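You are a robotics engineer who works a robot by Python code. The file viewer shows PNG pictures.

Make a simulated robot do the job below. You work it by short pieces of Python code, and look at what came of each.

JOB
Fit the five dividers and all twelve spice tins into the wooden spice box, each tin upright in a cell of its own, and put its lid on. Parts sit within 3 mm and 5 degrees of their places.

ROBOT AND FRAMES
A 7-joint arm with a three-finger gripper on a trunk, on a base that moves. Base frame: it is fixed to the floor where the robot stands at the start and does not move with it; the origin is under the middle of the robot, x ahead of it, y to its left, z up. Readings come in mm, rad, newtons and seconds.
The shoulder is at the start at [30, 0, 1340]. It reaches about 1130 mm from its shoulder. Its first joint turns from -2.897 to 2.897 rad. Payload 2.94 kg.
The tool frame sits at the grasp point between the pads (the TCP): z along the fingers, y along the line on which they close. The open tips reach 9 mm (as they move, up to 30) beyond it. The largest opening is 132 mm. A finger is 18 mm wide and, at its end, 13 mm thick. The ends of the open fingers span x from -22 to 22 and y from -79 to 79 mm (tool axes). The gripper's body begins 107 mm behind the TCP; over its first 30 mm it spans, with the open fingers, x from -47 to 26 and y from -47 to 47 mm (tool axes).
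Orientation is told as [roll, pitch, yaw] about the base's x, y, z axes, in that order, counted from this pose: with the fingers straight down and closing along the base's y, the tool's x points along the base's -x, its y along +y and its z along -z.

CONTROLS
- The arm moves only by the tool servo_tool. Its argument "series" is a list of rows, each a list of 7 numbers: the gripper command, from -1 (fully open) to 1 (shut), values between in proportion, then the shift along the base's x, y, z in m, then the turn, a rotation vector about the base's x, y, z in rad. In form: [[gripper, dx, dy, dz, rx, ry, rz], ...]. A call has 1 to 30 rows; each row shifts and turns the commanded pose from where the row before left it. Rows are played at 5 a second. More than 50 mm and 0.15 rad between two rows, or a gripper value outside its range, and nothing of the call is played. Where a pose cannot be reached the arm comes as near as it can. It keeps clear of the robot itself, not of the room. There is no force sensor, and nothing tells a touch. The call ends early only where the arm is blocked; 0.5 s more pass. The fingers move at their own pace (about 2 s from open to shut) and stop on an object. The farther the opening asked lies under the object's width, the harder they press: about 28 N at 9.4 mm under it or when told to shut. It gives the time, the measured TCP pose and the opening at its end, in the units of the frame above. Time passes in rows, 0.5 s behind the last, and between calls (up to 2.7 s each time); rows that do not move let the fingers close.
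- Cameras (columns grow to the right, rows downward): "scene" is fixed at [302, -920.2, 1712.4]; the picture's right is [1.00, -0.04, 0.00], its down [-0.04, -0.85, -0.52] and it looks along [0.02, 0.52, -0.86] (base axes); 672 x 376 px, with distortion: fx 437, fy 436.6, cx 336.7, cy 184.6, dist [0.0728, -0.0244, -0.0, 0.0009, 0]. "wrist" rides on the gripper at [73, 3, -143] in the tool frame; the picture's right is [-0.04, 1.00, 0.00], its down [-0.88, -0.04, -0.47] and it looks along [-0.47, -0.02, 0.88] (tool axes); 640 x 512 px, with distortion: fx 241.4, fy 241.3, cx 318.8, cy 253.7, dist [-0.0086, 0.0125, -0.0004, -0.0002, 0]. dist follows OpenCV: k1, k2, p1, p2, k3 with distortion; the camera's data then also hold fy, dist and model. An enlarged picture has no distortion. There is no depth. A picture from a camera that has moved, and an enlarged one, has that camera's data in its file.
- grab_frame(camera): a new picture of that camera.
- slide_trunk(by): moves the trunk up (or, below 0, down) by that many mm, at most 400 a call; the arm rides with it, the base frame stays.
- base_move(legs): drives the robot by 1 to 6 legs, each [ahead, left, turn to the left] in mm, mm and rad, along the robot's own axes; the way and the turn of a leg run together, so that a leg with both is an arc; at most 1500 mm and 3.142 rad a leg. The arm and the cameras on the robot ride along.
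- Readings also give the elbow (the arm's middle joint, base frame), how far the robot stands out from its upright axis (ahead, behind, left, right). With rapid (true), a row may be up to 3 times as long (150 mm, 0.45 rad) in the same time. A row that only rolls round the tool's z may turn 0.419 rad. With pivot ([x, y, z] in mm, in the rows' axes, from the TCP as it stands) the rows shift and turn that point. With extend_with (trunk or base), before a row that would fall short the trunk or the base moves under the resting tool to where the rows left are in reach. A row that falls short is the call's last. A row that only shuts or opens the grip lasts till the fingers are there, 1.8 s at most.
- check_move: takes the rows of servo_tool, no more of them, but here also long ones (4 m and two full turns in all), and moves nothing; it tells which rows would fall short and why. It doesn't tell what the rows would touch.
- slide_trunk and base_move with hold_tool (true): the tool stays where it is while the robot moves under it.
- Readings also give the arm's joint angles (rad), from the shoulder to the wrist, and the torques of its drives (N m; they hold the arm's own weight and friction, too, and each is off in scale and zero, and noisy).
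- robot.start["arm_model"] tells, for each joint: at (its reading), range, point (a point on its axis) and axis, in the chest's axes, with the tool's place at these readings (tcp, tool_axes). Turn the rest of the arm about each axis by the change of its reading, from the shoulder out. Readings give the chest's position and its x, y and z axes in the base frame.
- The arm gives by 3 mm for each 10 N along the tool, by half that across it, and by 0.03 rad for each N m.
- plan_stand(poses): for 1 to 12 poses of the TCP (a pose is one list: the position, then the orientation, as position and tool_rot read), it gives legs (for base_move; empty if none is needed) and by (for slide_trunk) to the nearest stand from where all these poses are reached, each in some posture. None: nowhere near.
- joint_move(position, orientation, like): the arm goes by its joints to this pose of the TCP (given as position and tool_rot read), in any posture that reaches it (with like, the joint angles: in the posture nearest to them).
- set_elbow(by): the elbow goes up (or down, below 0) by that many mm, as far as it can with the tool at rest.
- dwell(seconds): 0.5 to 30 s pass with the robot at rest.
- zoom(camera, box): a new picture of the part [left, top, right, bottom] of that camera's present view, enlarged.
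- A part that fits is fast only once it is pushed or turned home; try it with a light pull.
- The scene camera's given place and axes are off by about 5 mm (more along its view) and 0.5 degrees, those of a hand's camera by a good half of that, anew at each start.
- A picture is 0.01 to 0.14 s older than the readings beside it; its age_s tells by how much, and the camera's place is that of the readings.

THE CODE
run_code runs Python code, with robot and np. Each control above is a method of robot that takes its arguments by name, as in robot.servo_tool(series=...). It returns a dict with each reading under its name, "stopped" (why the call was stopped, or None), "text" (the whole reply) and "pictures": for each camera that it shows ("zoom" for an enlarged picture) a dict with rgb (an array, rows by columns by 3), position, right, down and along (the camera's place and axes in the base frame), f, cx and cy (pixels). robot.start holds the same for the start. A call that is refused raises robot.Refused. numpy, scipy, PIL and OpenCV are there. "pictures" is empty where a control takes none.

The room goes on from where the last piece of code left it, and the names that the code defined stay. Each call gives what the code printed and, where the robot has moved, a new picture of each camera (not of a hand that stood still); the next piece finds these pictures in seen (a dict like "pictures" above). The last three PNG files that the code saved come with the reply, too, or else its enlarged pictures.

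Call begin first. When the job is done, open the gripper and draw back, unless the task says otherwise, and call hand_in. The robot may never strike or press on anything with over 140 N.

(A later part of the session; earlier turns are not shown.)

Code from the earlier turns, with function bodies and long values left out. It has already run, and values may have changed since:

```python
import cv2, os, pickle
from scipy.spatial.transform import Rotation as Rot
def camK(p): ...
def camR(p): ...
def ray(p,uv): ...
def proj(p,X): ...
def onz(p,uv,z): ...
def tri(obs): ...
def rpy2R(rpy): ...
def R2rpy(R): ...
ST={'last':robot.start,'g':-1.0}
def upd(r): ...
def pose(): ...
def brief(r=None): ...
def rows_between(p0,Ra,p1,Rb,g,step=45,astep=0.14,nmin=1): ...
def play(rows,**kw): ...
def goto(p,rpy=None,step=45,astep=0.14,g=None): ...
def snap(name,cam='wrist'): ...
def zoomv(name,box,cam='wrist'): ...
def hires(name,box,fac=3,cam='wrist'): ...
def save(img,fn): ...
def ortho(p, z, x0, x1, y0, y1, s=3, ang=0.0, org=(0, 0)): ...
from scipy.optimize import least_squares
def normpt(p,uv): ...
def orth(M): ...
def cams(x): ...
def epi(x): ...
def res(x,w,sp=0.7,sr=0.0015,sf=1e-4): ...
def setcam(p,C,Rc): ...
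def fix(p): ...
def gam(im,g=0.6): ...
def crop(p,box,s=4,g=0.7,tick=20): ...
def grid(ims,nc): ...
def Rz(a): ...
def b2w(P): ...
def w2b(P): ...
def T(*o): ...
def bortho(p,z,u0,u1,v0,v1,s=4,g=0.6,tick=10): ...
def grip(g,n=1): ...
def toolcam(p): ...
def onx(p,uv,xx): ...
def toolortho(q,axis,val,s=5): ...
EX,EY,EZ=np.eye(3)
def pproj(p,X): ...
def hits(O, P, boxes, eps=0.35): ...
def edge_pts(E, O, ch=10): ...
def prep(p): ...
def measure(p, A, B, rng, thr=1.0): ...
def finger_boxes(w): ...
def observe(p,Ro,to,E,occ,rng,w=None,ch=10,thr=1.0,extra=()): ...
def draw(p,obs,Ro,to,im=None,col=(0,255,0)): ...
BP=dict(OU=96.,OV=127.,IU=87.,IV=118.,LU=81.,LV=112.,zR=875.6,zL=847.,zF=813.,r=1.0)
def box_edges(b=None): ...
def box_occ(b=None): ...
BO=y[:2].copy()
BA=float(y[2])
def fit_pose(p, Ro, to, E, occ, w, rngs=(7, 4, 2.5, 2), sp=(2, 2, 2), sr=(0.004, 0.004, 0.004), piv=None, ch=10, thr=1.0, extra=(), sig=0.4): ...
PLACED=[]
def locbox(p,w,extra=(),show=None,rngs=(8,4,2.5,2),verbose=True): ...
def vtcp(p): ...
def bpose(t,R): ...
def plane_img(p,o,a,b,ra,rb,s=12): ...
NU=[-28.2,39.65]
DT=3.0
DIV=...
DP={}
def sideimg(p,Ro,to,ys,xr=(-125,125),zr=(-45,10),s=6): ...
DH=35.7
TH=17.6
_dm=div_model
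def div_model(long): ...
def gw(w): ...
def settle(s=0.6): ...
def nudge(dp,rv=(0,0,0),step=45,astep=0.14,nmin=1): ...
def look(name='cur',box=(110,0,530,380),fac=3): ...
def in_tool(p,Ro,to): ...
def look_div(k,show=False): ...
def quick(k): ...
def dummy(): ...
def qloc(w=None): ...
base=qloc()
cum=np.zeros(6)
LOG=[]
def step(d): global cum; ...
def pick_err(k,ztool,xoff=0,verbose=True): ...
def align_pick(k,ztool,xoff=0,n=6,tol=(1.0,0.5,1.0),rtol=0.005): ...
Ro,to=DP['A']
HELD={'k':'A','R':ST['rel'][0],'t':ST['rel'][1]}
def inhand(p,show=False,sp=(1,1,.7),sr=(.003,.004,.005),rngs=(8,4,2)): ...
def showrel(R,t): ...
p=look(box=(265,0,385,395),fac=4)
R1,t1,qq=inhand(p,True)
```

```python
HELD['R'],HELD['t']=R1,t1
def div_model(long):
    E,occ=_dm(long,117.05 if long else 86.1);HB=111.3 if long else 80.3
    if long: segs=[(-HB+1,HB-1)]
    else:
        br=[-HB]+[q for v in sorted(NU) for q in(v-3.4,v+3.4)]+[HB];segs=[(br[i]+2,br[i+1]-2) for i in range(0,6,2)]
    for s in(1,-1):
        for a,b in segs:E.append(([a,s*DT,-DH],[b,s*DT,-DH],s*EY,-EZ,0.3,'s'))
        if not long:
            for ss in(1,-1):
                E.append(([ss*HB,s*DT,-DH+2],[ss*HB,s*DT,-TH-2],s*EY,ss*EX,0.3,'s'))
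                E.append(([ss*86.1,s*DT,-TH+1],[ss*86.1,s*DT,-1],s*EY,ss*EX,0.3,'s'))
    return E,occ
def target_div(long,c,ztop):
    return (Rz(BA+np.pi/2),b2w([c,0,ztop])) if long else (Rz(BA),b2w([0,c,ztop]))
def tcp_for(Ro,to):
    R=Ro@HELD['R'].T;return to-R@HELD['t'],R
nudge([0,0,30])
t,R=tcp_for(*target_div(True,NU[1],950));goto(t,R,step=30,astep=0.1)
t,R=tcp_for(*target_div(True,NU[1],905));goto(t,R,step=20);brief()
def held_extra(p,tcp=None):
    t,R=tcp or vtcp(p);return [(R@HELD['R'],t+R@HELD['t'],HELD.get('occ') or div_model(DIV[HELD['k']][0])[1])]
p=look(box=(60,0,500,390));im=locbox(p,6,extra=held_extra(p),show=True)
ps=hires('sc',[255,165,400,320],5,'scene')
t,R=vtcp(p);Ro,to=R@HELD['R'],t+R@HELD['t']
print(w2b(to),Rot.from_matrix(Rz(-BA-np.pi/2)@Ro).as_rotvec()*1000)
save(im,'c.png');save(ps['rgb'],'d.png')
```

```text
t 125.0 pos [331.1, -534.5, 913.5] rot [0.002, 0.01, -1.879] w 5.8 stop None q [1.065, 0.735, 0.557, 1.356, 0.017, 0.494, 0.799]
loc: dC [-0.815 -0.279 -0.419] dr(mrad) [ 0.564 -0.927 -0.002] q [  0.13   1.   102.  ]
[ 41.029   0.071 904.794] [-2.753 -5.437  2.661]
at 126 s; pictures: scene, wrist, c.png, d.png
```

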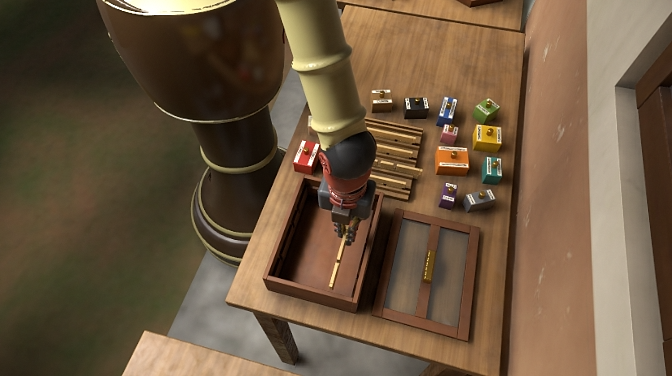

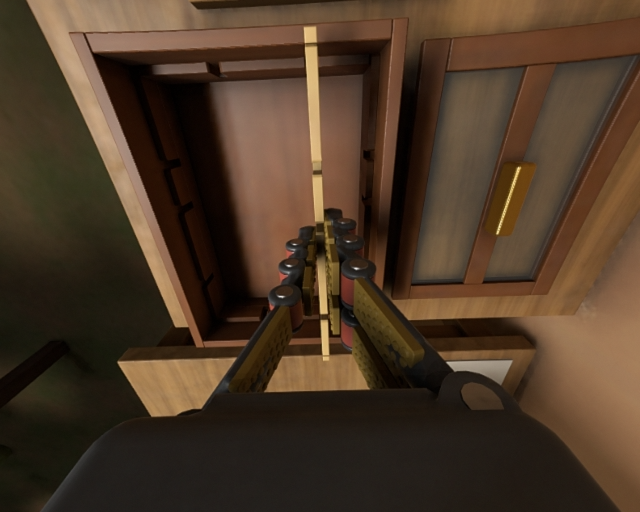

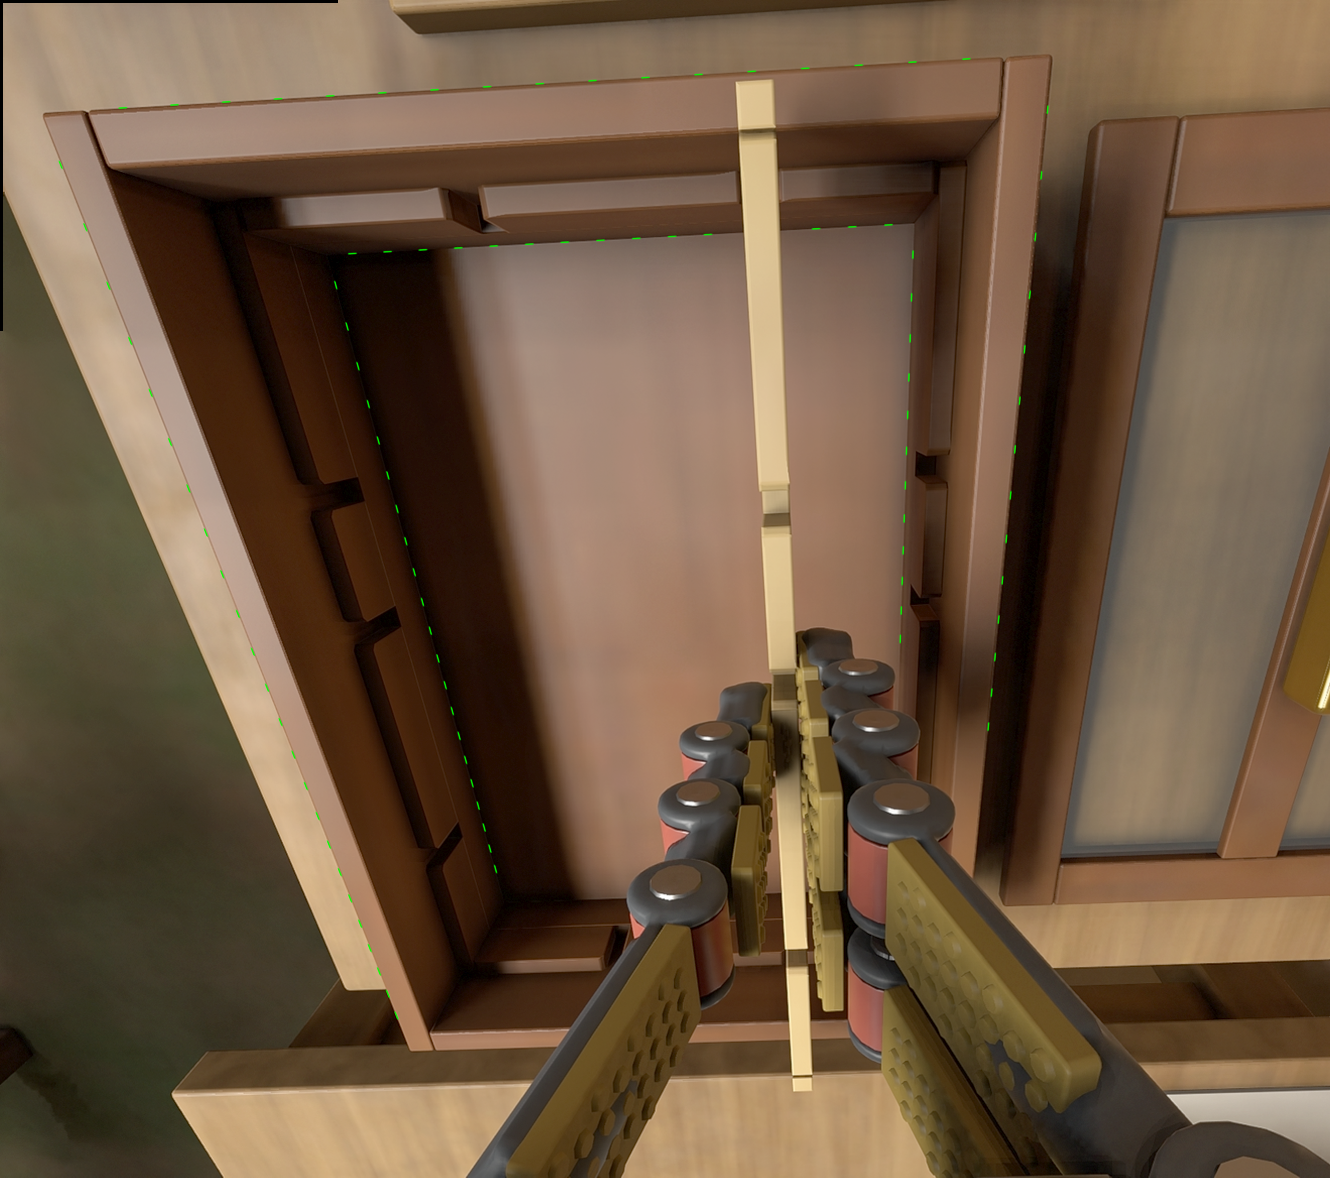

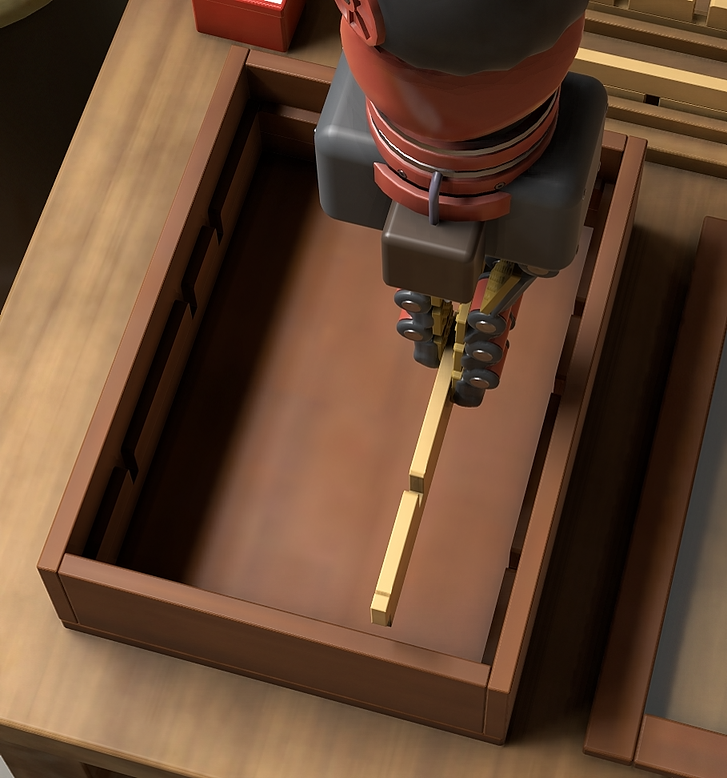

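```python
def inhand(p,show=False,sp=(1,1,.7),sr=(.003,.004,.005),rngs=(6,3,2)):
    q=toolcam(p);E,occ=div_model(DIV[HELD['k']][0])
    R1,t1,ob,qq=fit_pose(q,HELD['R'],HELD['t'],E,occ,9,rngs=rngs,sp=sp,sr=sr,ch=5,sig=0.4)
    if show: save(draw(q,ob,R1,t1),'c.png')
    return R1,t1,qq
R1,t1,qq=inhand(p);print('held',showrel(R1,t1),qq)
# scene camera on the box: use an earlier clear geometry (hand hides some edges)
def scene_edges():
    b=BP;E=box_edges()
    for s in(1,-1):
        E.append(([s*b['IU']*0.998,-110,b['zR']],[s*b['IU']*.998,110,b['zR']],-s*EX,EZ,1,'s'))
        E.append(([-80,s*117.85,b['zR']],[80,s*117.85,b['zR']],-s*EY,EZ,1,'s'))
    return E
def gripper_extra():
    t,R=pose();return [(R,t,finger_boxes(ST['last']['width'])+[([-60,-60,-400],[60,60,-105]),([20,-30,-190],[110,30,-120])])]
Ro=Rz(BA);to=np.r_[BO,0];SC0=(ps['position'].copy(),orth(camR(ps).T))
R2,t2,ob,q=fit_pose(ps,Ro,to,scene_edges(),box_occ(),None,rngs=(25,15,8,4,2),sp=(6,6,6),sr=(.01,.01,.01),piv=ps['position'],extra=gripper_extra())
print(q);im=draw(ps,ob,R2,t2)
C=Ro@R2.T@(ps['position']-t2)+to;Rc=Ro@R2.T@SC0[1];SC=(C,Rc);print(C-SC0[0],Rot.from_matrix(Rc@SC0[1].T).as_rotvec())
setcam(ps,*SC)
t,R=vtcp(p);Ro,to=R@R1,t+R@t1;E,occ=div_model(True)
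ob=observe(ps,Ro,to,E,occ,3,None,5,extra=gripper_extra());X,uv,nr,ID=ob;e=((pproj(ps,X@Ro.T+to)-uv)*nr).sum(1)
print({int(k):round(float(np.median(e[ID==k])),2) for k in set(ID)})
im=draw(ps,ob,Ro,to,im,(0,255,255));save(cv2.resize(im,None,fx=2,fy=2,interpolation=cv2.INTER_CUBIC),'c.png')
```

```text
held (array([-0.25, -0.14,  9.42]), array([-0.2, -5.9, -3.5])) (0.19265809564210964, 0.8082191780821918, 73)
(0.4473637197330438, 0.6461538461538462, 65)
[-38.856   7.501  44.902] [-0.012 -0.045  0.   ]
{0: 0.15, 1: -0.01, 9: 2.93, 10: 2.99, 13: 2.9, 19: 1.29}
at 126 s; pictures: c.png
```

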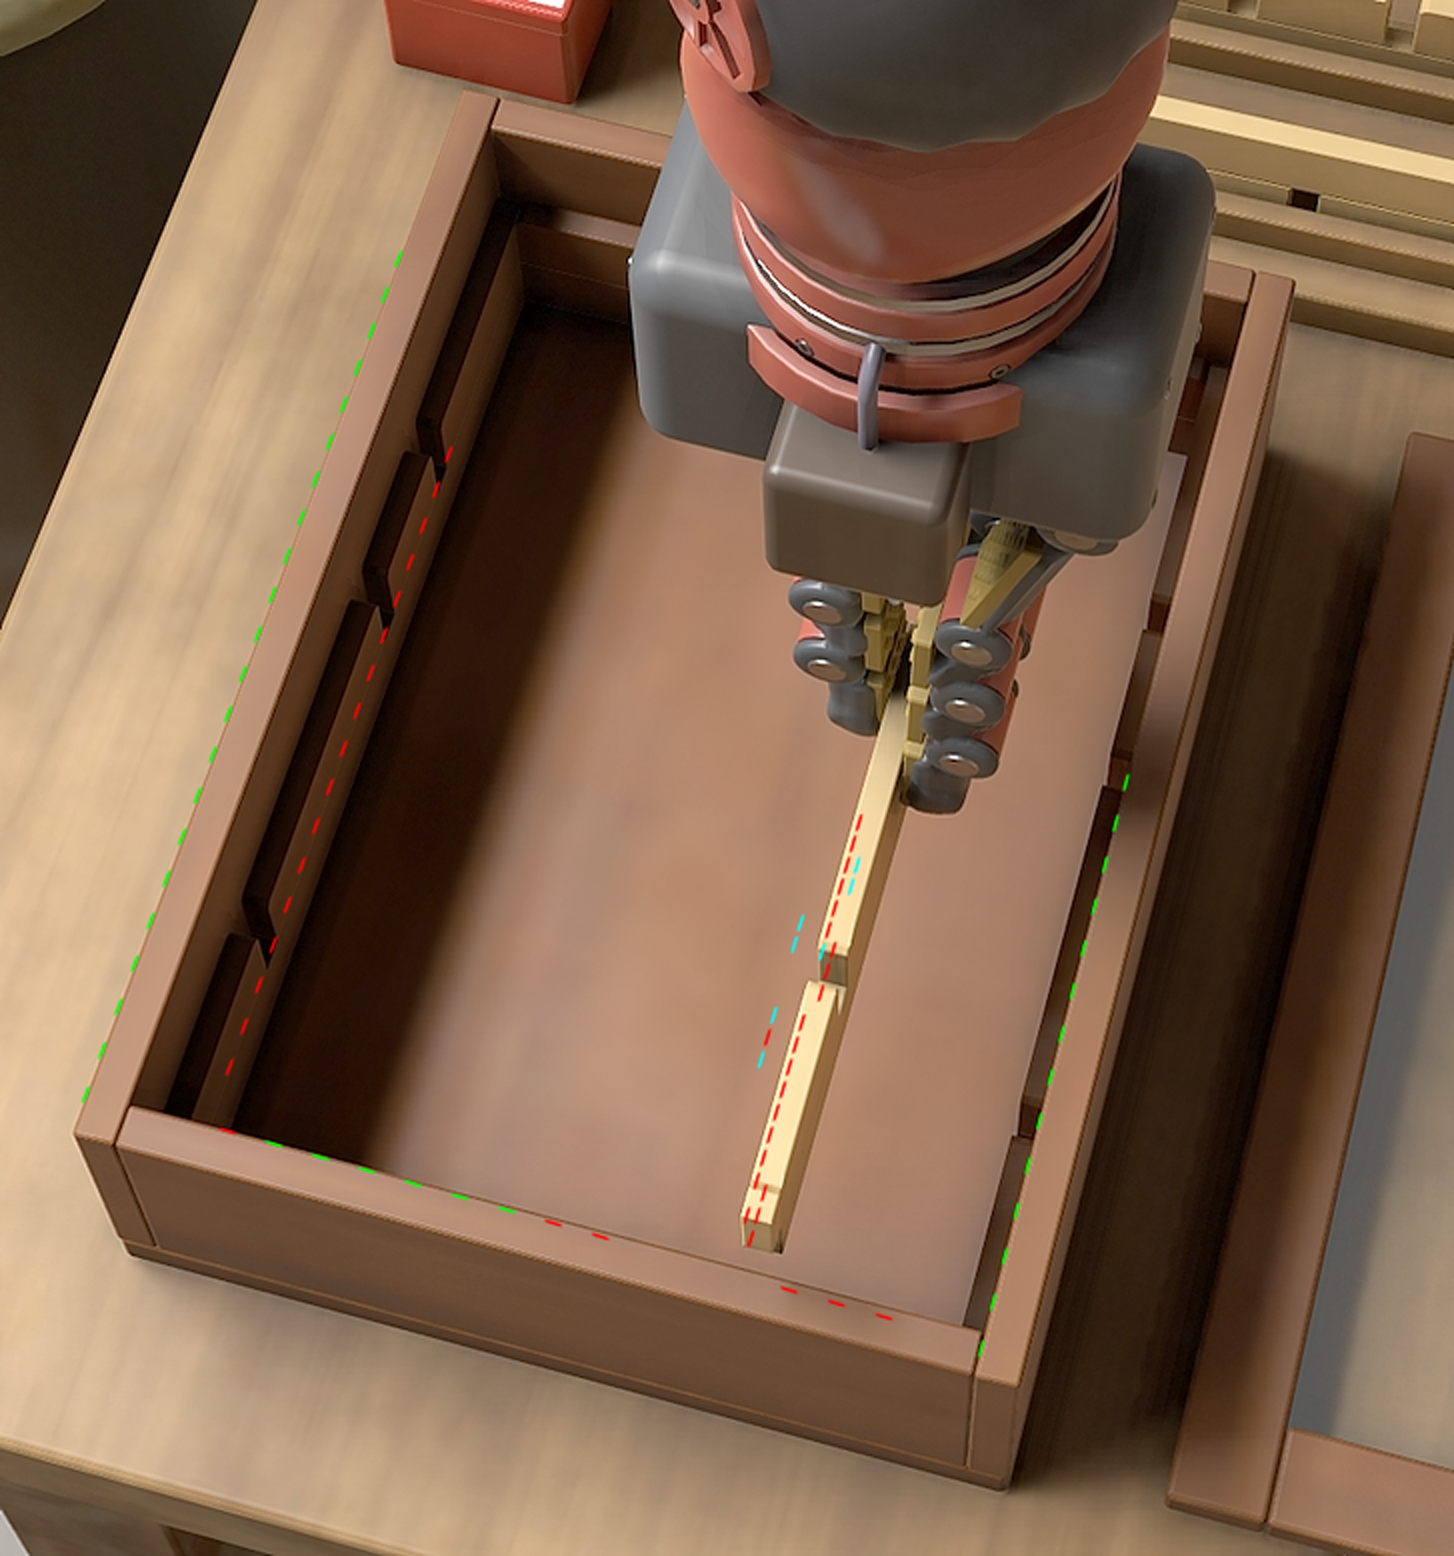

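```python
setcam(ps,*SC0)
Pw=b2w([[-95.3,-126.3,876.6],[95.3,-126.3,876.6],[95.3,126.3,876.6],[-95.3,126.3,876.6]]);uvs=(np.array([[75,1133],[1021,1384],[1295,281],[465,92]])-.5)/2
def fz(z):
    q=dict(ps);setcam(q,SC0[0]+z[:3],Rot.from_rotvec(z[3:]).as_matrix()@SC0[1]);return np.r_[(pproj(q,Pw)-uvs).ravel(),z[:3]/6,z[3:]/.01]
z=least_squares(fz,np.zeros(6),x_scale=[1,1,1,.001,.001,.001]).x;print(z,fz(z))
setcam(ps,SC0[0]+z[:3],Rot.from_rotvec(z[3:]).as_matrix()@SC0[1])
Ro=Rz(BA);to=np.r_[BO,0]
R2,t2,ob,q=fit_pose(ps,Ro,to,scene_edges(),box_occ(),None,rngs=(4,3,2),sp=(4,4,4),sr=(.004,.004,.004),piv=ps['position'],extra=gripper_extra())
print(q);im=draw(ps,ob,R2,t2)
C=Ro@R2.T@(ps['position']-t2)+to;Rc=Ro@R2.T@camR(ps).T;SC=(C,Rc);print(C-SC0[0],Rot.from_matrix(Rc@SC0[1].T).as_rotvec())
setcam(ps,*SC)
for zz in(801,803,805):print(zz,w2b(onz(ps,np.array([[1005,1488],[128,1256]])/2,zz)))
t,R=vtcp(p);Ro,to=R@R1,t+R@t1;E,occ=div_model(True)
ob=observe(ps,Ro,to,E,occ,3,None,5,extra=gripper_extra());X,uv,nr,ID=ob;e=((pproj(ps,X@Ro.T+to)-uv)*nr).sum(1)
print({int(k):round(float(np.median(e[ID==k])),2) for k in set(ID)})
im=gam(ps['rgb'],.7);im=cv2.resize(im[380:680,300:520],None,fx=4,fy=4,interpolation=cv2.INTER_CUBIC)
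for a in [[-117.05,3,0],[-117.05,-3,0],[-117.05,3,-TH],[-117.05,-3,-TH],[-111.3,-3,-DH],[-111.3,3,-DH],[-40,-3,-DH],[-40,-3,0],[-40,3,0]]:
    c=(pproj(ps,Ro@a+to)-[300,380]+.5)*4;cv2.circle(im,tuple(c.astype(int)),2,(0,0,255),-1)
save(im,'c.png')
```

```text
[-4.075  3.231 -6.589  0.01   0.003 -0.001] [ 0.569  0.14  -0.583  0.191 -0.222 -0.249  0.213 -0.12  -0.679  0.538 -1.098  1.023  0.339 -0.113]
(0.05899560868817564, 0.9846153846153847, 65)
[-2.595  4.16  -8.135] [ 0.01   0.005 -0.001]
801 [[  95.043 -125.271  801.   ]
 [ -94.853 -126.147  801.   ]]
803 [[  95.114 -125.82   803.   ]
 [ -94.361 -126.694  803.   ]]
805 [[  95.186 -126.369  805.   ]
 [ -93.868 -127.24   805.   ]]
{0: -0.76, 1: -0.74, 4: -0.77, 9: -0.64, 10: -0.61, 13: -0.68, 19: -0.55}
at 126 s; pictures: c.png
```

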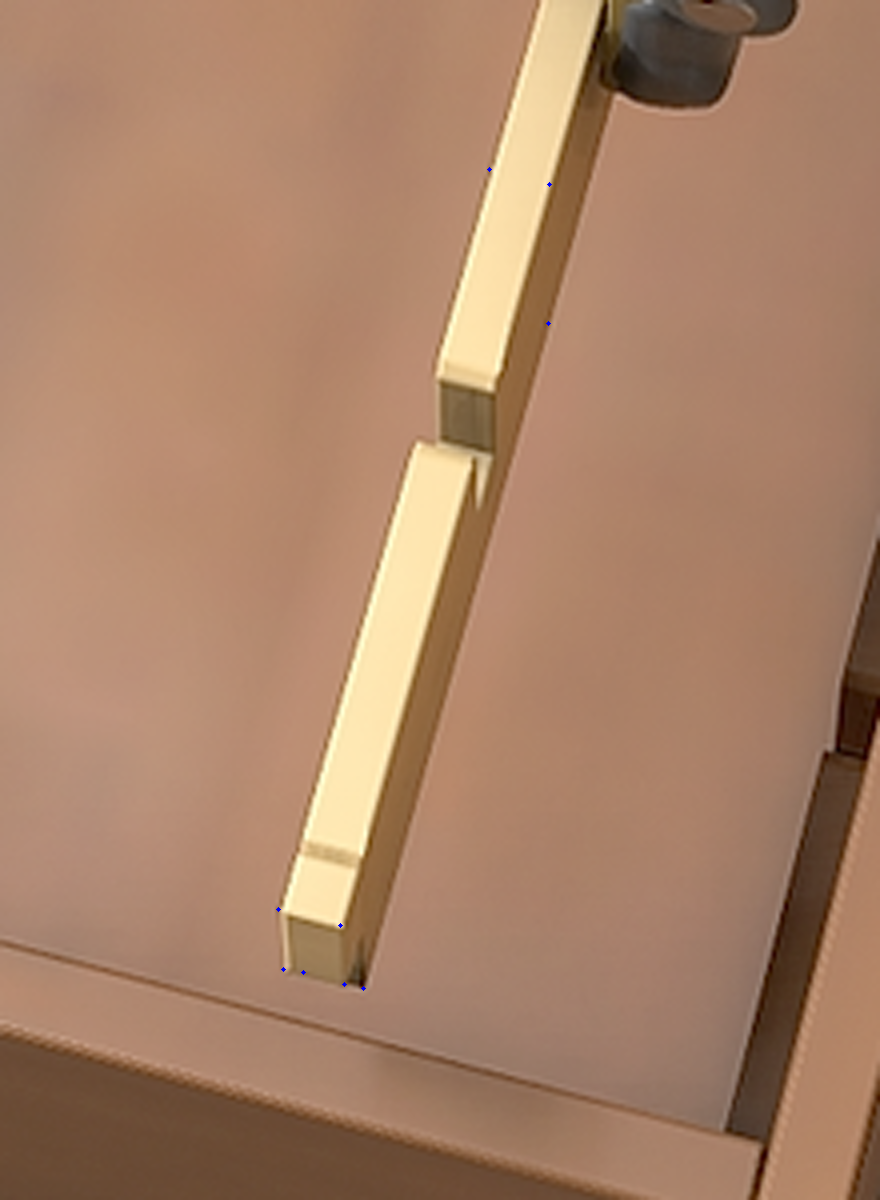

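```python
HELD['R'],HELD['t']=R1,t1
def place_err(Rt,tt,verbose=True,track=True):
    settle(0.5);p=fix(hires('cur',[80,0,560,385],1.9));w=ST['last']['width']
    ex=held_extra(p);pr=p['position'].copy()
    locbox(p,w+1,extra=ex,rngs=(7,3,1.7),verbose=False)
    Rh,th=HELD['R'],HELD['t'];sl=''
    if track:
        Rh,th,qq=HELD.get('fn',inhand)(p)
        sl='slip %s %s q%s'%(np.round(th-HELD['t'],2),np.round(Rot.from_matrix(Rh@HELD['R'].T).as_rotvec()*1000,1),np.round(qq[:2],2))
    t,R=vtcp(p);Ro,to=R@Rh,t+R@th
    dp=tt-to;rv=Rot.from_matrix(Rt@Ro.T).as_rotvec();ST['obj']=(Ro,to);ST['vt']=(t,R)
    if verbose:print('z %.1f'%to[2],'err',np.round(dp@Rz(BA),2),np.round(rv@Rz(BA)*1000,1),sl,'box',np.round((pr-p['position'])@Rz(BA),1))
    return dp,rv
def corr(dp,rv,gain=1.0,dz=None,**kw):
    Ro,to=ST['obj'];t,R=ST['vt'];d=np.array(dp)*gain;rv=np.array(rv)*gain
    if dz is not None:d[2]=dz
    d=d+(Rot.from_rotvec(rv).as_matrix()-np.eye(3))@(t-to)
    return nudge(d,rv,**kw)
def align_place(Rt,tt,tol,rtol,n=8):
    for i in range(n):
        dp,rv=place_err(Rt,tt)
        if (np.abs(dp@Rz(BA))<tol).all() and (np.abs(rv@Rz(BA))<rtol).all():return True
        if i<n-1:corr(dp,rv,0.9 if i==0 else 0.6)
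    return False
print(align_place(*target_div(True,NU[1],897.5),(0.8,0.35,1),(.006,.01,.006)))
dummy()
```

```text
z 904.4 err [-1.43 -0.26 -6.88] [-3.1  0.8 -2.4] slip [ 0.12 -0.12  0.28] [-0.  -1.1  0.4] q[0.16 0.96] box [0.3 0.2 0.6]
z 898.3 err [ 0.98 -0.07 -0.8 ] [-3.4  0.6 -2.1] slip [ 0.1  -0.11  0.23] [-0.  -1.   0.5] q[0.2  0.97] box [-0.8 -0.1  0.9]
z 898.3 err [ 0.89 -0.06 -0.79] [4.3 1.6 6.4] slip [ 0.1  -0.1   0.23] [-0.  -1.1  0.5] q[0.17 0.97] box [-0.6  0.3 -0. ]
z 898.1 err [-0.33  0.44 -0.58] [-0.8 -1.2  1.7] slip [ 0.11 -0.1   0.26] [-0.  -1.1  0.6] q[0.18 0.97] box [-0.3 -0.1  0.1]
z 898.2 err [-0.3   0.39 -0.65] [-0.7 -1.2  1.8] slip [ 0.11 -0.1   0.25] [-0.  -1.1  0.6] q[0.18 0.97] box [-0.3 -0.1  0.1]
z 898.2 err [-0.34  0.37 -0.65] [-0.7 -1.3  1.7] slip [ 0.11 -0.1   0.25] [-0.  -1.1  0.6] q[0.18 0.97] box [-0.3 -0.1  0.1]
z 898.2 err [ 0.56  0.6  -0.67] [-0.8 -1.5  1.7] slip [ 0.09 -0.09  0.19] [-0.  -0.9  0.6] q[0.2  0.97] box [-0.  -0.4 -0.3]
z 897.1 err [-0.04 -0.63  0.37] [-0.7 -1.   1.9] slip [ 0.12 -0.09  0.27] [-0.  -1.1  0.6] q[0.15 0.97] box [-0.7 -0.4 -0.1]
False
at 133 s; pictures: scene, wrist, z.png
```

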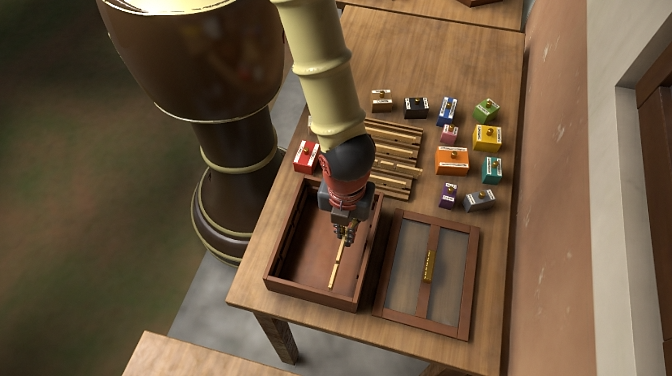

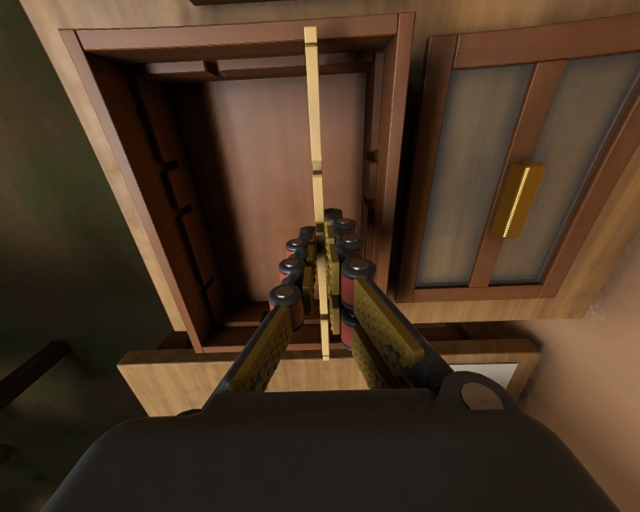

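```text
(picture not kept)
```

```python
def descend(Rt,tt,dz,gain=0.5,maxlag=2.5,n=30,first=None):
    dp,rv=first or place_err(Rt,tt);z0=ST['obj'][1][2];cmd=0
    for i in range(n):
        rem=dp[2]
        if rem>-0.6:return True
        d=max(-dz,rem);cmd+=d
        corr(dp,rv,gain,dz=d,step=4);dp,rv=place_err(Rt,tt)
        lag=ST['obj'][1][2]-(z0+cmd)
        if lag>maxlag or np.abs(rv).max()>0.02:print('LAG',lag);return False
    return False
print(descend(*target_div(True,NU[1],890),2))
print(descend(*target_div(True,NU[1],869),6))
dummy()
```

```text
z 897.1 err [-0.08 -0.68 -7.1 ] [-0.7 -1.1  1.8] slip [ 0.12 -0.09  0.27] [-0.  -1.1  0.6] q[0.15 0.97] box [-0.7 -0.3 -0.1]
z 895.3 err [ 0.67  0.5  -5.26] [-1.9 -1.8 -6.8] slip [ 0.08 -0.08  0.16] [-0.  -0.8  0.7] q[0.19 0.97] box [-0.8 -0.5  1.3]
z 893.8 err [-0.65  0.21 -3.77] [ 5.7 -0.7  1.9] slip [ 0.09 -0.08  0.2 ] [-0.  -0.9  0.7] q[0.17 0.97] box [-0.3 -1.2  0.4]
z 891.2 err [-0.53 -0.06 -1.19] [ 6.1 -1.1  2. ] slip [ 0.09 -0.08  0.2 ] [-0.  -0.8  0.7] q[0.18 0.97] box [-0.5 -1.  -0.5]
z 890.2 err [ 0.41  0.13 -0.22] [-5.6  4.  -6.5] slip [ 0.08 -0.07  0.19] [-0.  -0.6  1. ] q[0.18 0.97] box [-0.7 -0.6 -0.1]
True
z 890.2 err [  0.48   0.17 -21.2 ] [-5.8  4.2 -6.3] slip [ 0.08 -0.07  0.19] [-0.  -0.6  1. ] q[0.19 0.97] box [-0.7 -0.5 -0.1]
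z 883.6 err [  0.52   0.03 -14.61] [1.9 5.1 2.3] slip [ 0.1  -0.08  0.25] [-0.  -0.6  1.1] q[0.19 0.97] box [ 0.6 -1.1 -0. ]
z 877.7 err [-0.28 -0.45 -8.68] [0.4 3.8 2.4] slip [ 0.14 -0.08  0.29] [-0.  -0.6  1.1] q[0.19 0.97] box [ 0.8 -1.2 -0.9]
z 871.8 err [-0.21  0.31 -2.85] [1.2 3.  2. ] slip [ 0.18 -0.08  0.33] [-0.  -0.6  1.1] q[0.19 0.97] box [ 0.4 -1.4 -0.5]
z 868.8 err [-0.11  0.2   0.18] [ 0.5 -2.3 -2.3] slip [ 0.17 -0.09  0.34] [-0.  -0.6  1.3] q[0.17 0.96] box [ 1.1 -0.7  0.4]
True
at 143 s; pictures: scene, wrist, z.png
```

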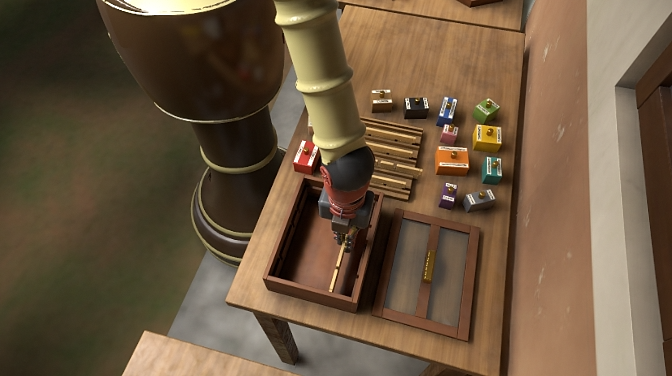

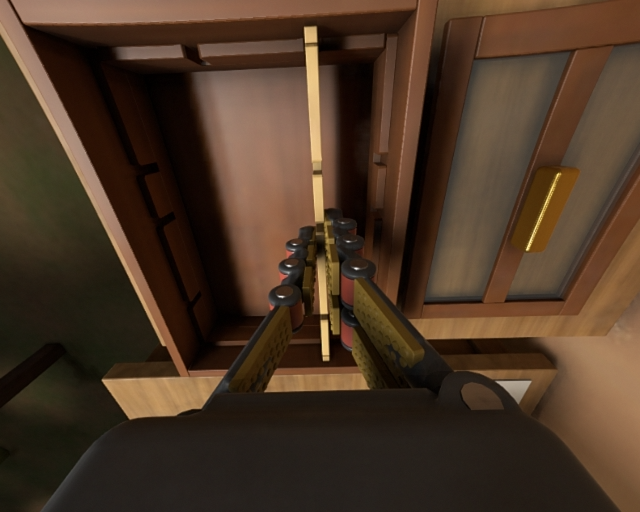

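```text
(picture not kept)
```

```python
ok=descend(*target_div(True,NU[1],861),2)
if ok: ok=descend(*target_div(True,NU[1],849.5),4)
print(ok);dummy()
```

```text
z 868.9 err [-0.07  0.2  -7.92] [ 0.5 -1.9 -2.3] slip [ 0.17 -0.08  0.35] [-0.  -0.6  1.2] q[0.17 0.97] box [ 1.1 -0.6  0.4]
z 867.0 err [ 0.    0.14 -5.96] [ 0.5 -1.1 -2.4] slip [ 0.17 -0.08  0.36] [-0.  -0.6  1.3] q[0.17 0.97] box [-0.2 -0.8 -0.2]
z 865.0 err [-0.19  0.06 -4.03] [-0.6 -4.7 -3. ] slip [ 0.17 -0.08  0.36] [-0.  -0.6  1.2] q[0.18 0.96] box [-0.7 -1.5 -0. ]
z 861.9 err [-0.64 -0.01 -0.92] [ -3.4 -11.2  -3.5] slip [ 0.18 -0.09  0.39] [-0.  -0.6  1.5] q[0.17 0.96] box [-1.9  0.   1. ]
z 861.2 err [-0.21  0.12 -0.16] [-8.6 -0.  -2.4] slip [ 0.18 -0.08  0.38] [-0.  -0.6  1.6] q[0.16 0.96] box [-1.9  0.6  1. ]
z 861.1 err [ -0.21   0.13 -11.62] [-8.7 -0.3 -2.2] slip [ 0.18 -0.08  0.38] [-0.  -0.6  1.6] q[0.17 0.96] box [-1.9  0.7  1.1]
z 858.7 err [ 0.43 -0.88 -9.21] [5.2 7.8 0.5] slip [ 0.15 -0.06  0.35] [-0.  -0.8  1.8] q[0.16 0.96] box [ 1.  -0.3 -0.4]
z 855.7 err [ 0.38  0.52 -6.18] [1.1 6.9 0.9] slip [-0.12  0.01 -0.61] [0.  0.6 1.7] q[0.13 0.96] box [-0.  -0.8  0.4]
LAG 2.5628804933863876
False
at 150 s; pictures: scene, wrist, z.png
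```

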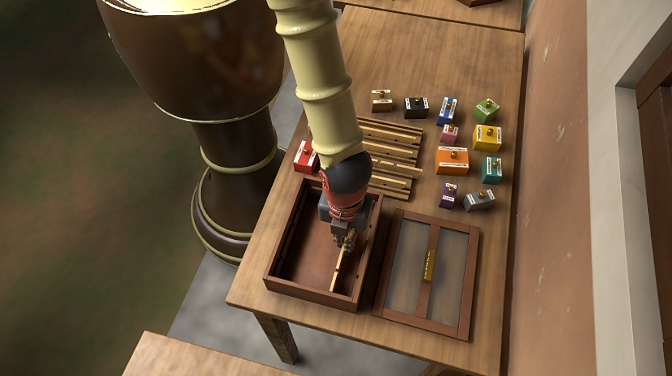

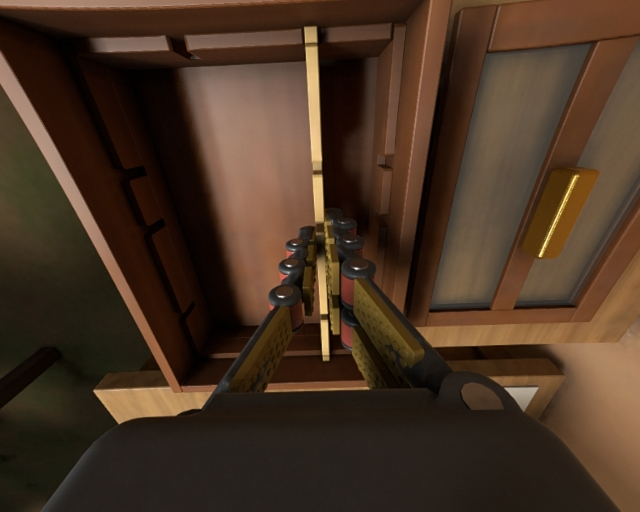

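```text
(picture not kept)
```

```python
def scene_zoom(box,fac=6):
    ps=hires('sc',list(box),fac,'scene');setcam(ps,*SC);return ps
ps=scene_zoom([300,235,380,310]);p=look(box=(265,0,385,100),fac=5)
save(grid([cv2.resize(gam(ps['rgb'],.7),None,fx=1.2,fy=1.2),gam(p['rgb'],.6)],2),'c.png')
print(ST['last']['text'])
```

```text
t: 151.0
position: [327.7, -535.2, 862.3]
tool_rot: [0.003, 0.004, -1.882]
width: 5.8
joint angles: [1.066, 0.827, 0.571, 1.3, 0.016, 0.438, 0.799]
joint torques: [0.21, -41.99, -16.23, -10.12, -0.08, 0.06, -0.28]
elbow: [220.8, -341.8, 1491.8]
trunk travel left (down, up): [-406.0, 134.0]
robot x, y, heading: [1.5, -1.0, -0.003]
stands out: [388.0, 270.0, 270.0, 600.0]
chest position: [3.4, -5.3, 1341.1]
chest axes: [[1.0, 0.0, -0.0033], [0.0, 1.0, 0.004], [0.0033, -0.004, 1.0]]
at 151 s; pictures: scene, wrist, c.png
```

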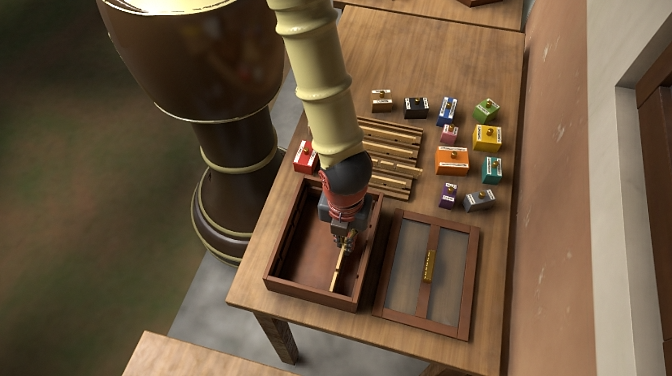

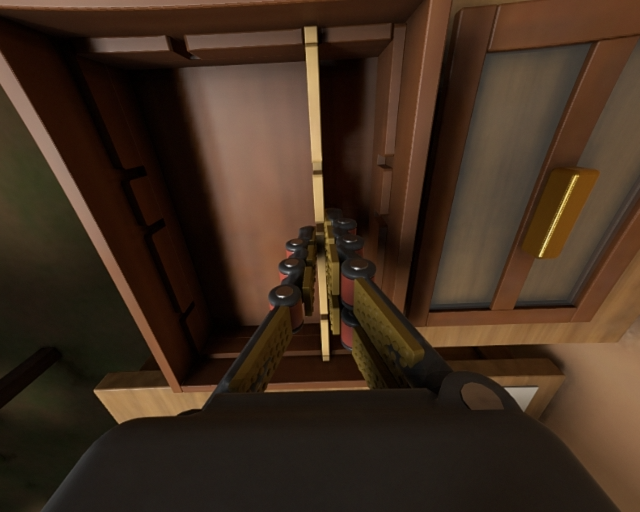

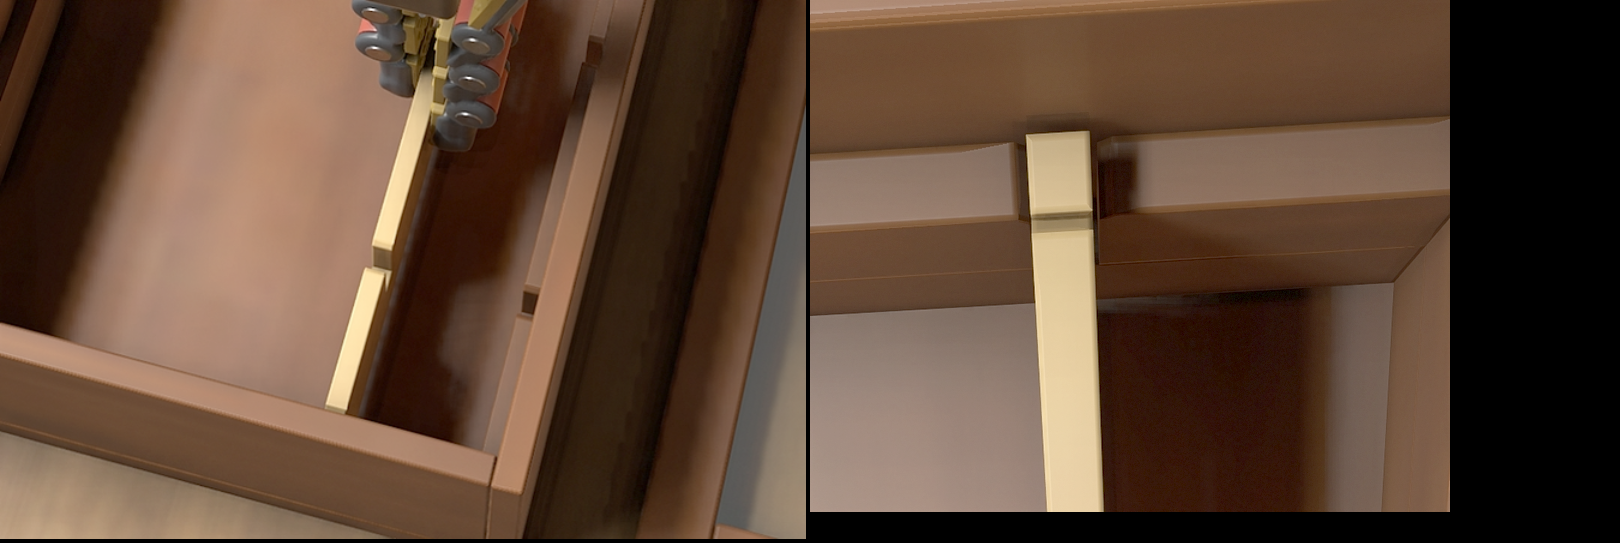

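```python
Rt,tt=target_div(True,NU[1],848.2)
dp,rv=place_err(Rt,tt)
for i in range(4):
    corr(dp,rv,0.3,dz=-2);dp,rv=place_err(Rt,tt);print(ST['last']['joint torques'],ST['last']['position'])
    if dp[2]>-0.5:break
dummy()
```

```text
z 855.6 err [ 0.36  0.48 -7.44] [1.3 6.4 0.9] slip [-0.12  0.01 -0.61] [0.  0.6 1.6] q[0.13 0.96] box [-0.  -0.8  0.4]
z 853.7 err [ 0.35  0.45 -5.47] [1.7 6.4 0.9] slip [-0.12  0.01 -0.62] [0.  0.6 1.6] q[0.13 0.96] box [-0.  -0.9 -0.4]
[0.51, -41.35, -15.8, -9.46, -0.11, 0.11, -0.32] [328.6, -535.7, 861.3]
z 851.3 err [ 0.22  0.3  -3.06] [ 3.1 -2.7  1.1] slip [-0.13  0.01 -0.63] [0.  0.7 1.4] q[0.13 0.96] box [ 0.1 -1.2  0.5]
[1.01, -41.86, -16.53, -10.36, -0.2, 0.37, -0.23] [329.2, -535.1, 858.9]
z 849.1 err [ 0.2  -0.53 -0.91] [ 3.  -3.2  1.2] slip [-0.14  0.   -0.62] [0.  0.6 1.4] q[0.13 0.95] box [-0.3 -1.7  0.1]
[0.7, -42.17, -16.79, -10.8, -0.14, 0.14, -0.21] [328.8, -535.2, 858.1]
z 848.7 err [ 0.03  0.16 -0.46] [1.3 3.2 1.1] slip [-0.12  0.   -0.61] [0.  0.6 1.4] q[0.14 0.96] box [-0.4 -0.9 -0.3]
[0.08, -39.15, -15.67, -10.15, -0.13, -0.48, -0.23] [328.4, -534.9, 856.2]
at 156 s; pictures: scene, wrist, z.png
```

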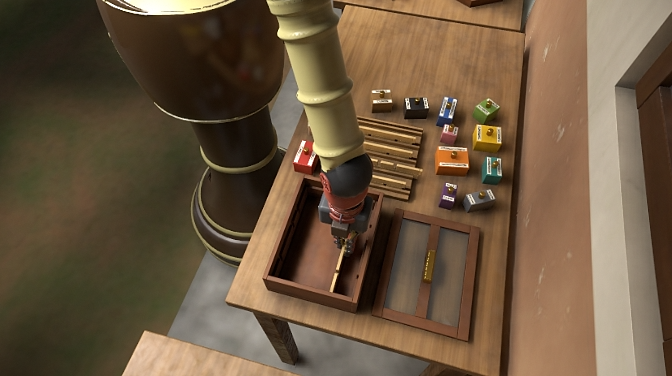

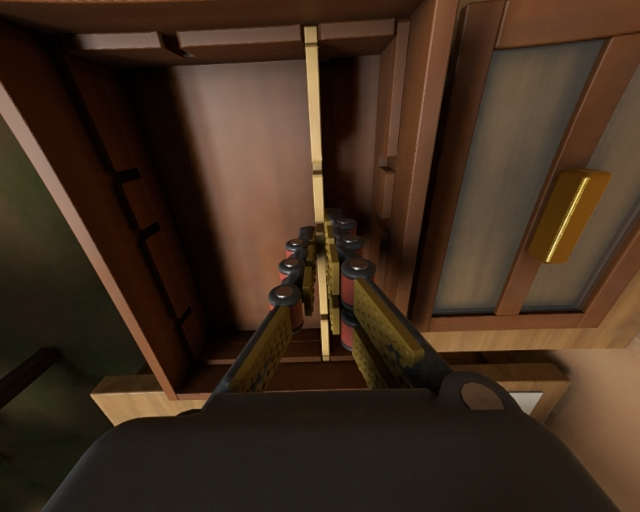

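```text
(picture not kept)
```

```python
corr(dp,rv,0.0,dz=-1.5);dp,rv=place_err(Rt,tt);print(ST['last']['joint torques'],ST['last']['position'])
nudge([0,0,3]);place_err(Rt,tt)
grip(gw(18),3);nudge([0,0,30],step=10);nudge([0,0,60])
PLACED.append(([NU[1]-3,-117,812],[NU[1]+3,117,848.5]))
def check_div(long,c,p):
    Rt,tt=target_div(long,c,848.4);E,occ=div_model(long)
    ex=[(Rz(BA),np.r_[BO,0],box_occ())]
    R1,t1,ob,q=fit_pose(p,Rt,tt,E,occ,ST['last']['width'],rngs=(5,3,2),sp=(1,1,3),sr=(.01,.02,.01),ch=6,extra=ex)
    print('divider at',np.round(w2b(t1),2),np.round(Rot.from_matrix(Rt.T@R1).as_rotvec()*1000,1),np.round(q,2));return ob,R1,t1
nudge(Rz(BA)@[-67,0,0])
p=look(box=(100,0,520,380));locbox(p,18);ob,R1,t1=check_div(True,NU[1],p);save(draw(p,ob,R1,t1),'c.png')
```

```text
z 848.6 err [-0.05  0.26 -0.43] [1.3 3.1 1. ] slip [-0.12  0.01 -0.62] [0.  0.6 1.3] q[0.14 0.95] box [-0.3 -1.  -0.2]
[-0.2, -37.59, -14.91, -9.88, -0.32, -0.58, -0.08] [328.4, -535.0, 856.2]
z 848.7 err [-0.08  0.34 -0.51] [1.4 3.8 1. ] slip [-0.13  0.01 -0.64] [0.  0.6 1.3] q[0.15 0.96] box [-0.4 -1.  -0.3]
loc: dC [ 1.549  0.285 -0.655] dr(mrad) [ 0.895  2.955 -0.022] q [  0.12   0.99 106.  ]
divider at [ 38.39  -1.53 854.34] [-4.5 -2.3  0.5] [ 0.13  1.   71.  ]
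at 164 s; pictures: scene, wrist, c.png
```

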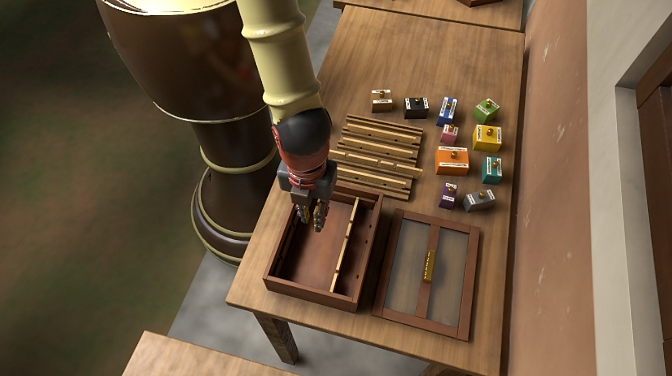

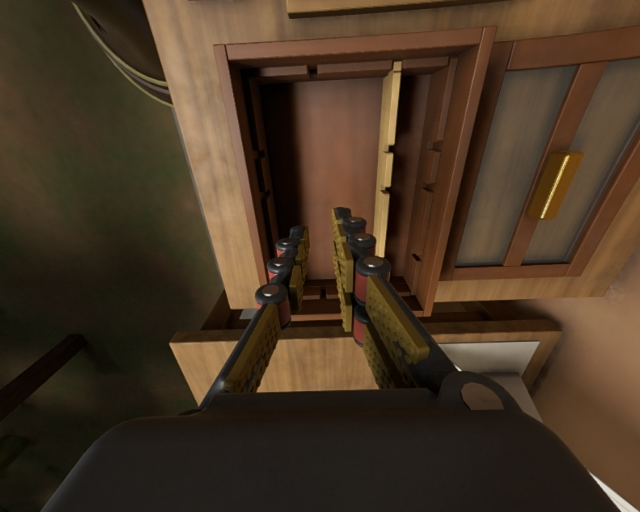

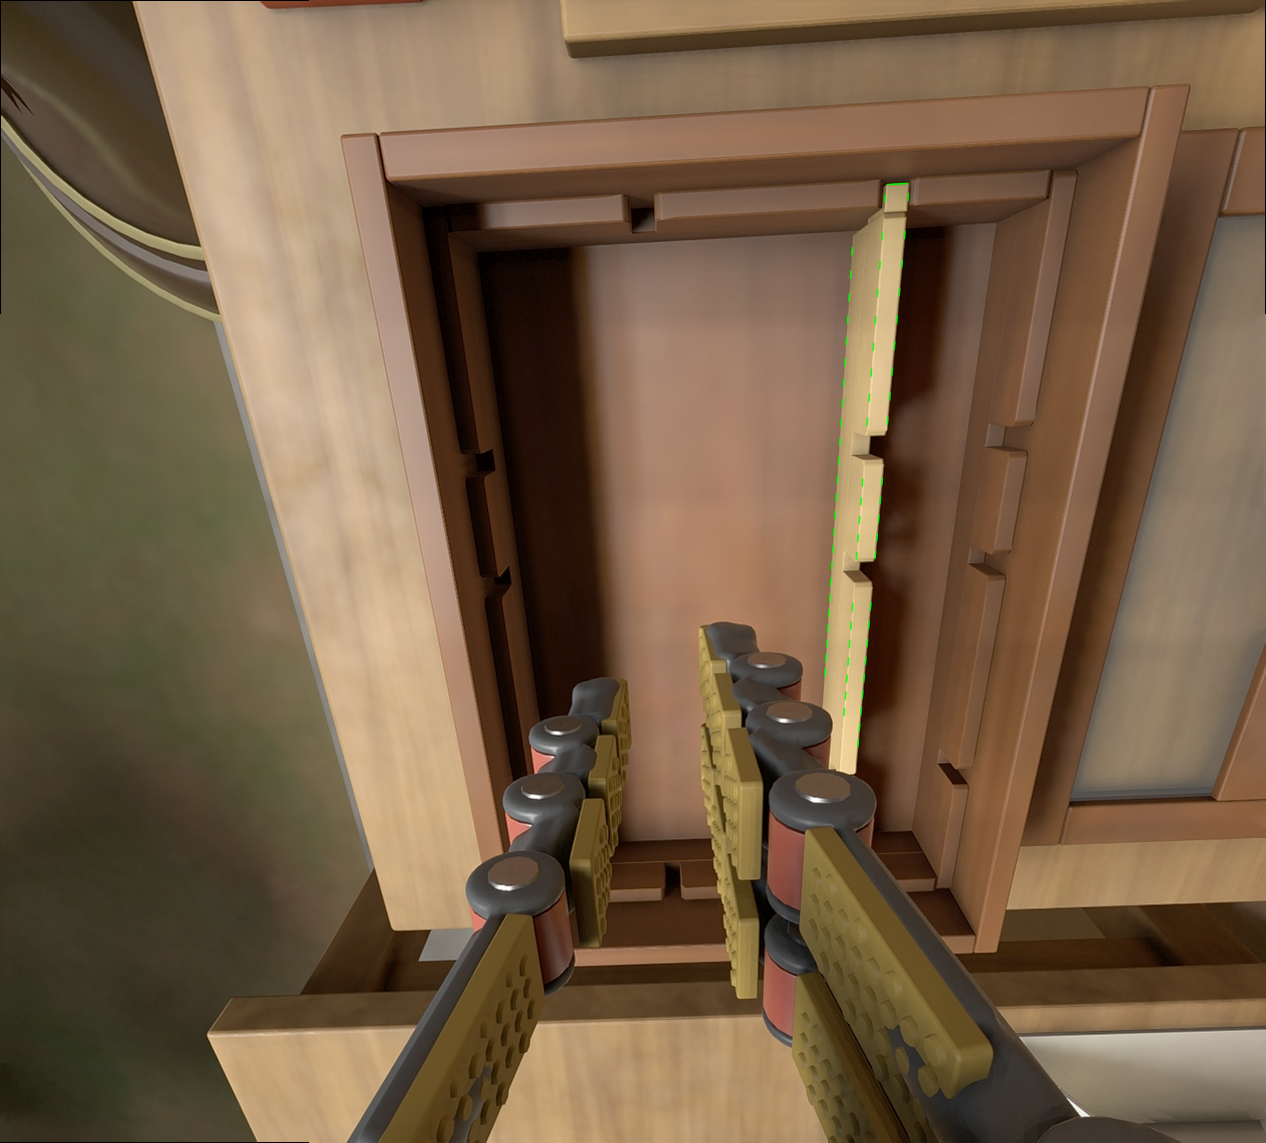

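```python
def check_div(long,c,p):
    Rt,tt=target_div(long,c,848.4);E,occ=div_model(long)
    ex=[(Rz(BA),np.r_[BO,0],box_occ())]
    R1,t1,ob,q=fit_pose(p,Rt,tt,E,occ,ST['last']['width'],rngs=(5,3,2),sp=(.1,.05,3),sr=(.01,.02,.002),ch=6,extra=ex)
    print('divider at',np.round(w2b(t1),2),np.round(Rot.from_matrix(Rt.T@R1).as_rotvec()*1000,1),np.round(q,2));return ob,R1,t1
check_div(True,NU[1],p)
def pick_div(k,yaw,xoff=0):
    Ro,to=DP[k];to=to+Ro[:,0]*xoff
    goto(to+[0,0,115],[0,0,yaw],g=gw(24));goto(to+[0,0,45],[0,0,yaw])
    dp,rv=pick_err(k,42,xoff)
    assert np.abs(dp[:2]).max()<5
    nudge(dp,rv);nudge([0,0,-31.5],step=10)
    align_pick(k,10.5,xoff,tol=(1.2,0.6,1.3),rtol=0.007)
def close_div(k,xoff=0):
    grip(gw(12),2);grip(1.0,3);brief()
    pick_err(k,10.5,xoff);HELD.clear();HELD.update(k=k,R=ST['rel'][0],t=ST['rel'][1]);print('closed',showrel(HELD['R'],HELD['t']))
    nudge([0,0,18],step=6);nudge([0,0,90],step=25)
    p=look(box=(265,0,385,395),fac=3);R1,t1,qq=inhand(p,True);print('held',showrel(R1,t1),qq);HELD['R'],HELD['t']=R1,t1
pick_div('B',BA+0.004);dummy()
```

```text
divider at [ 39.65  -0.02 849.8 ] [ 2.4  4.6 -0.6] [ 0.18  1.   73.  ]
err [ 1.04 -0.48 -0.76] [-1.5 -3.   2.8] [ 0.11  1.   72.  ]
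err [ 0.64  0.51 -0.93] [ 2.5  3.  -5.6] [ 0.09  1.   63.  ]
at 171 s; pictures: scene, wrist, z.png
```

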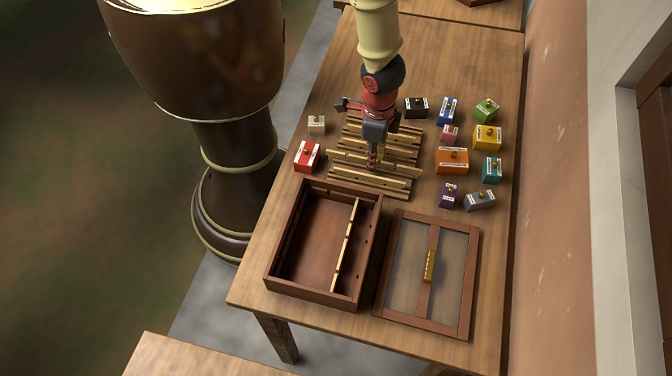

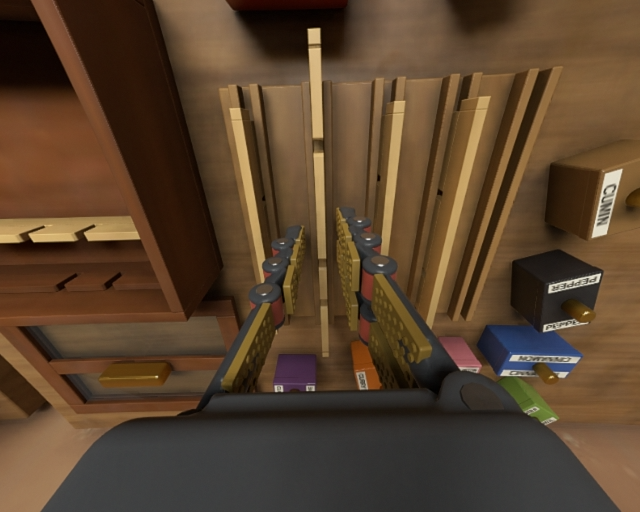

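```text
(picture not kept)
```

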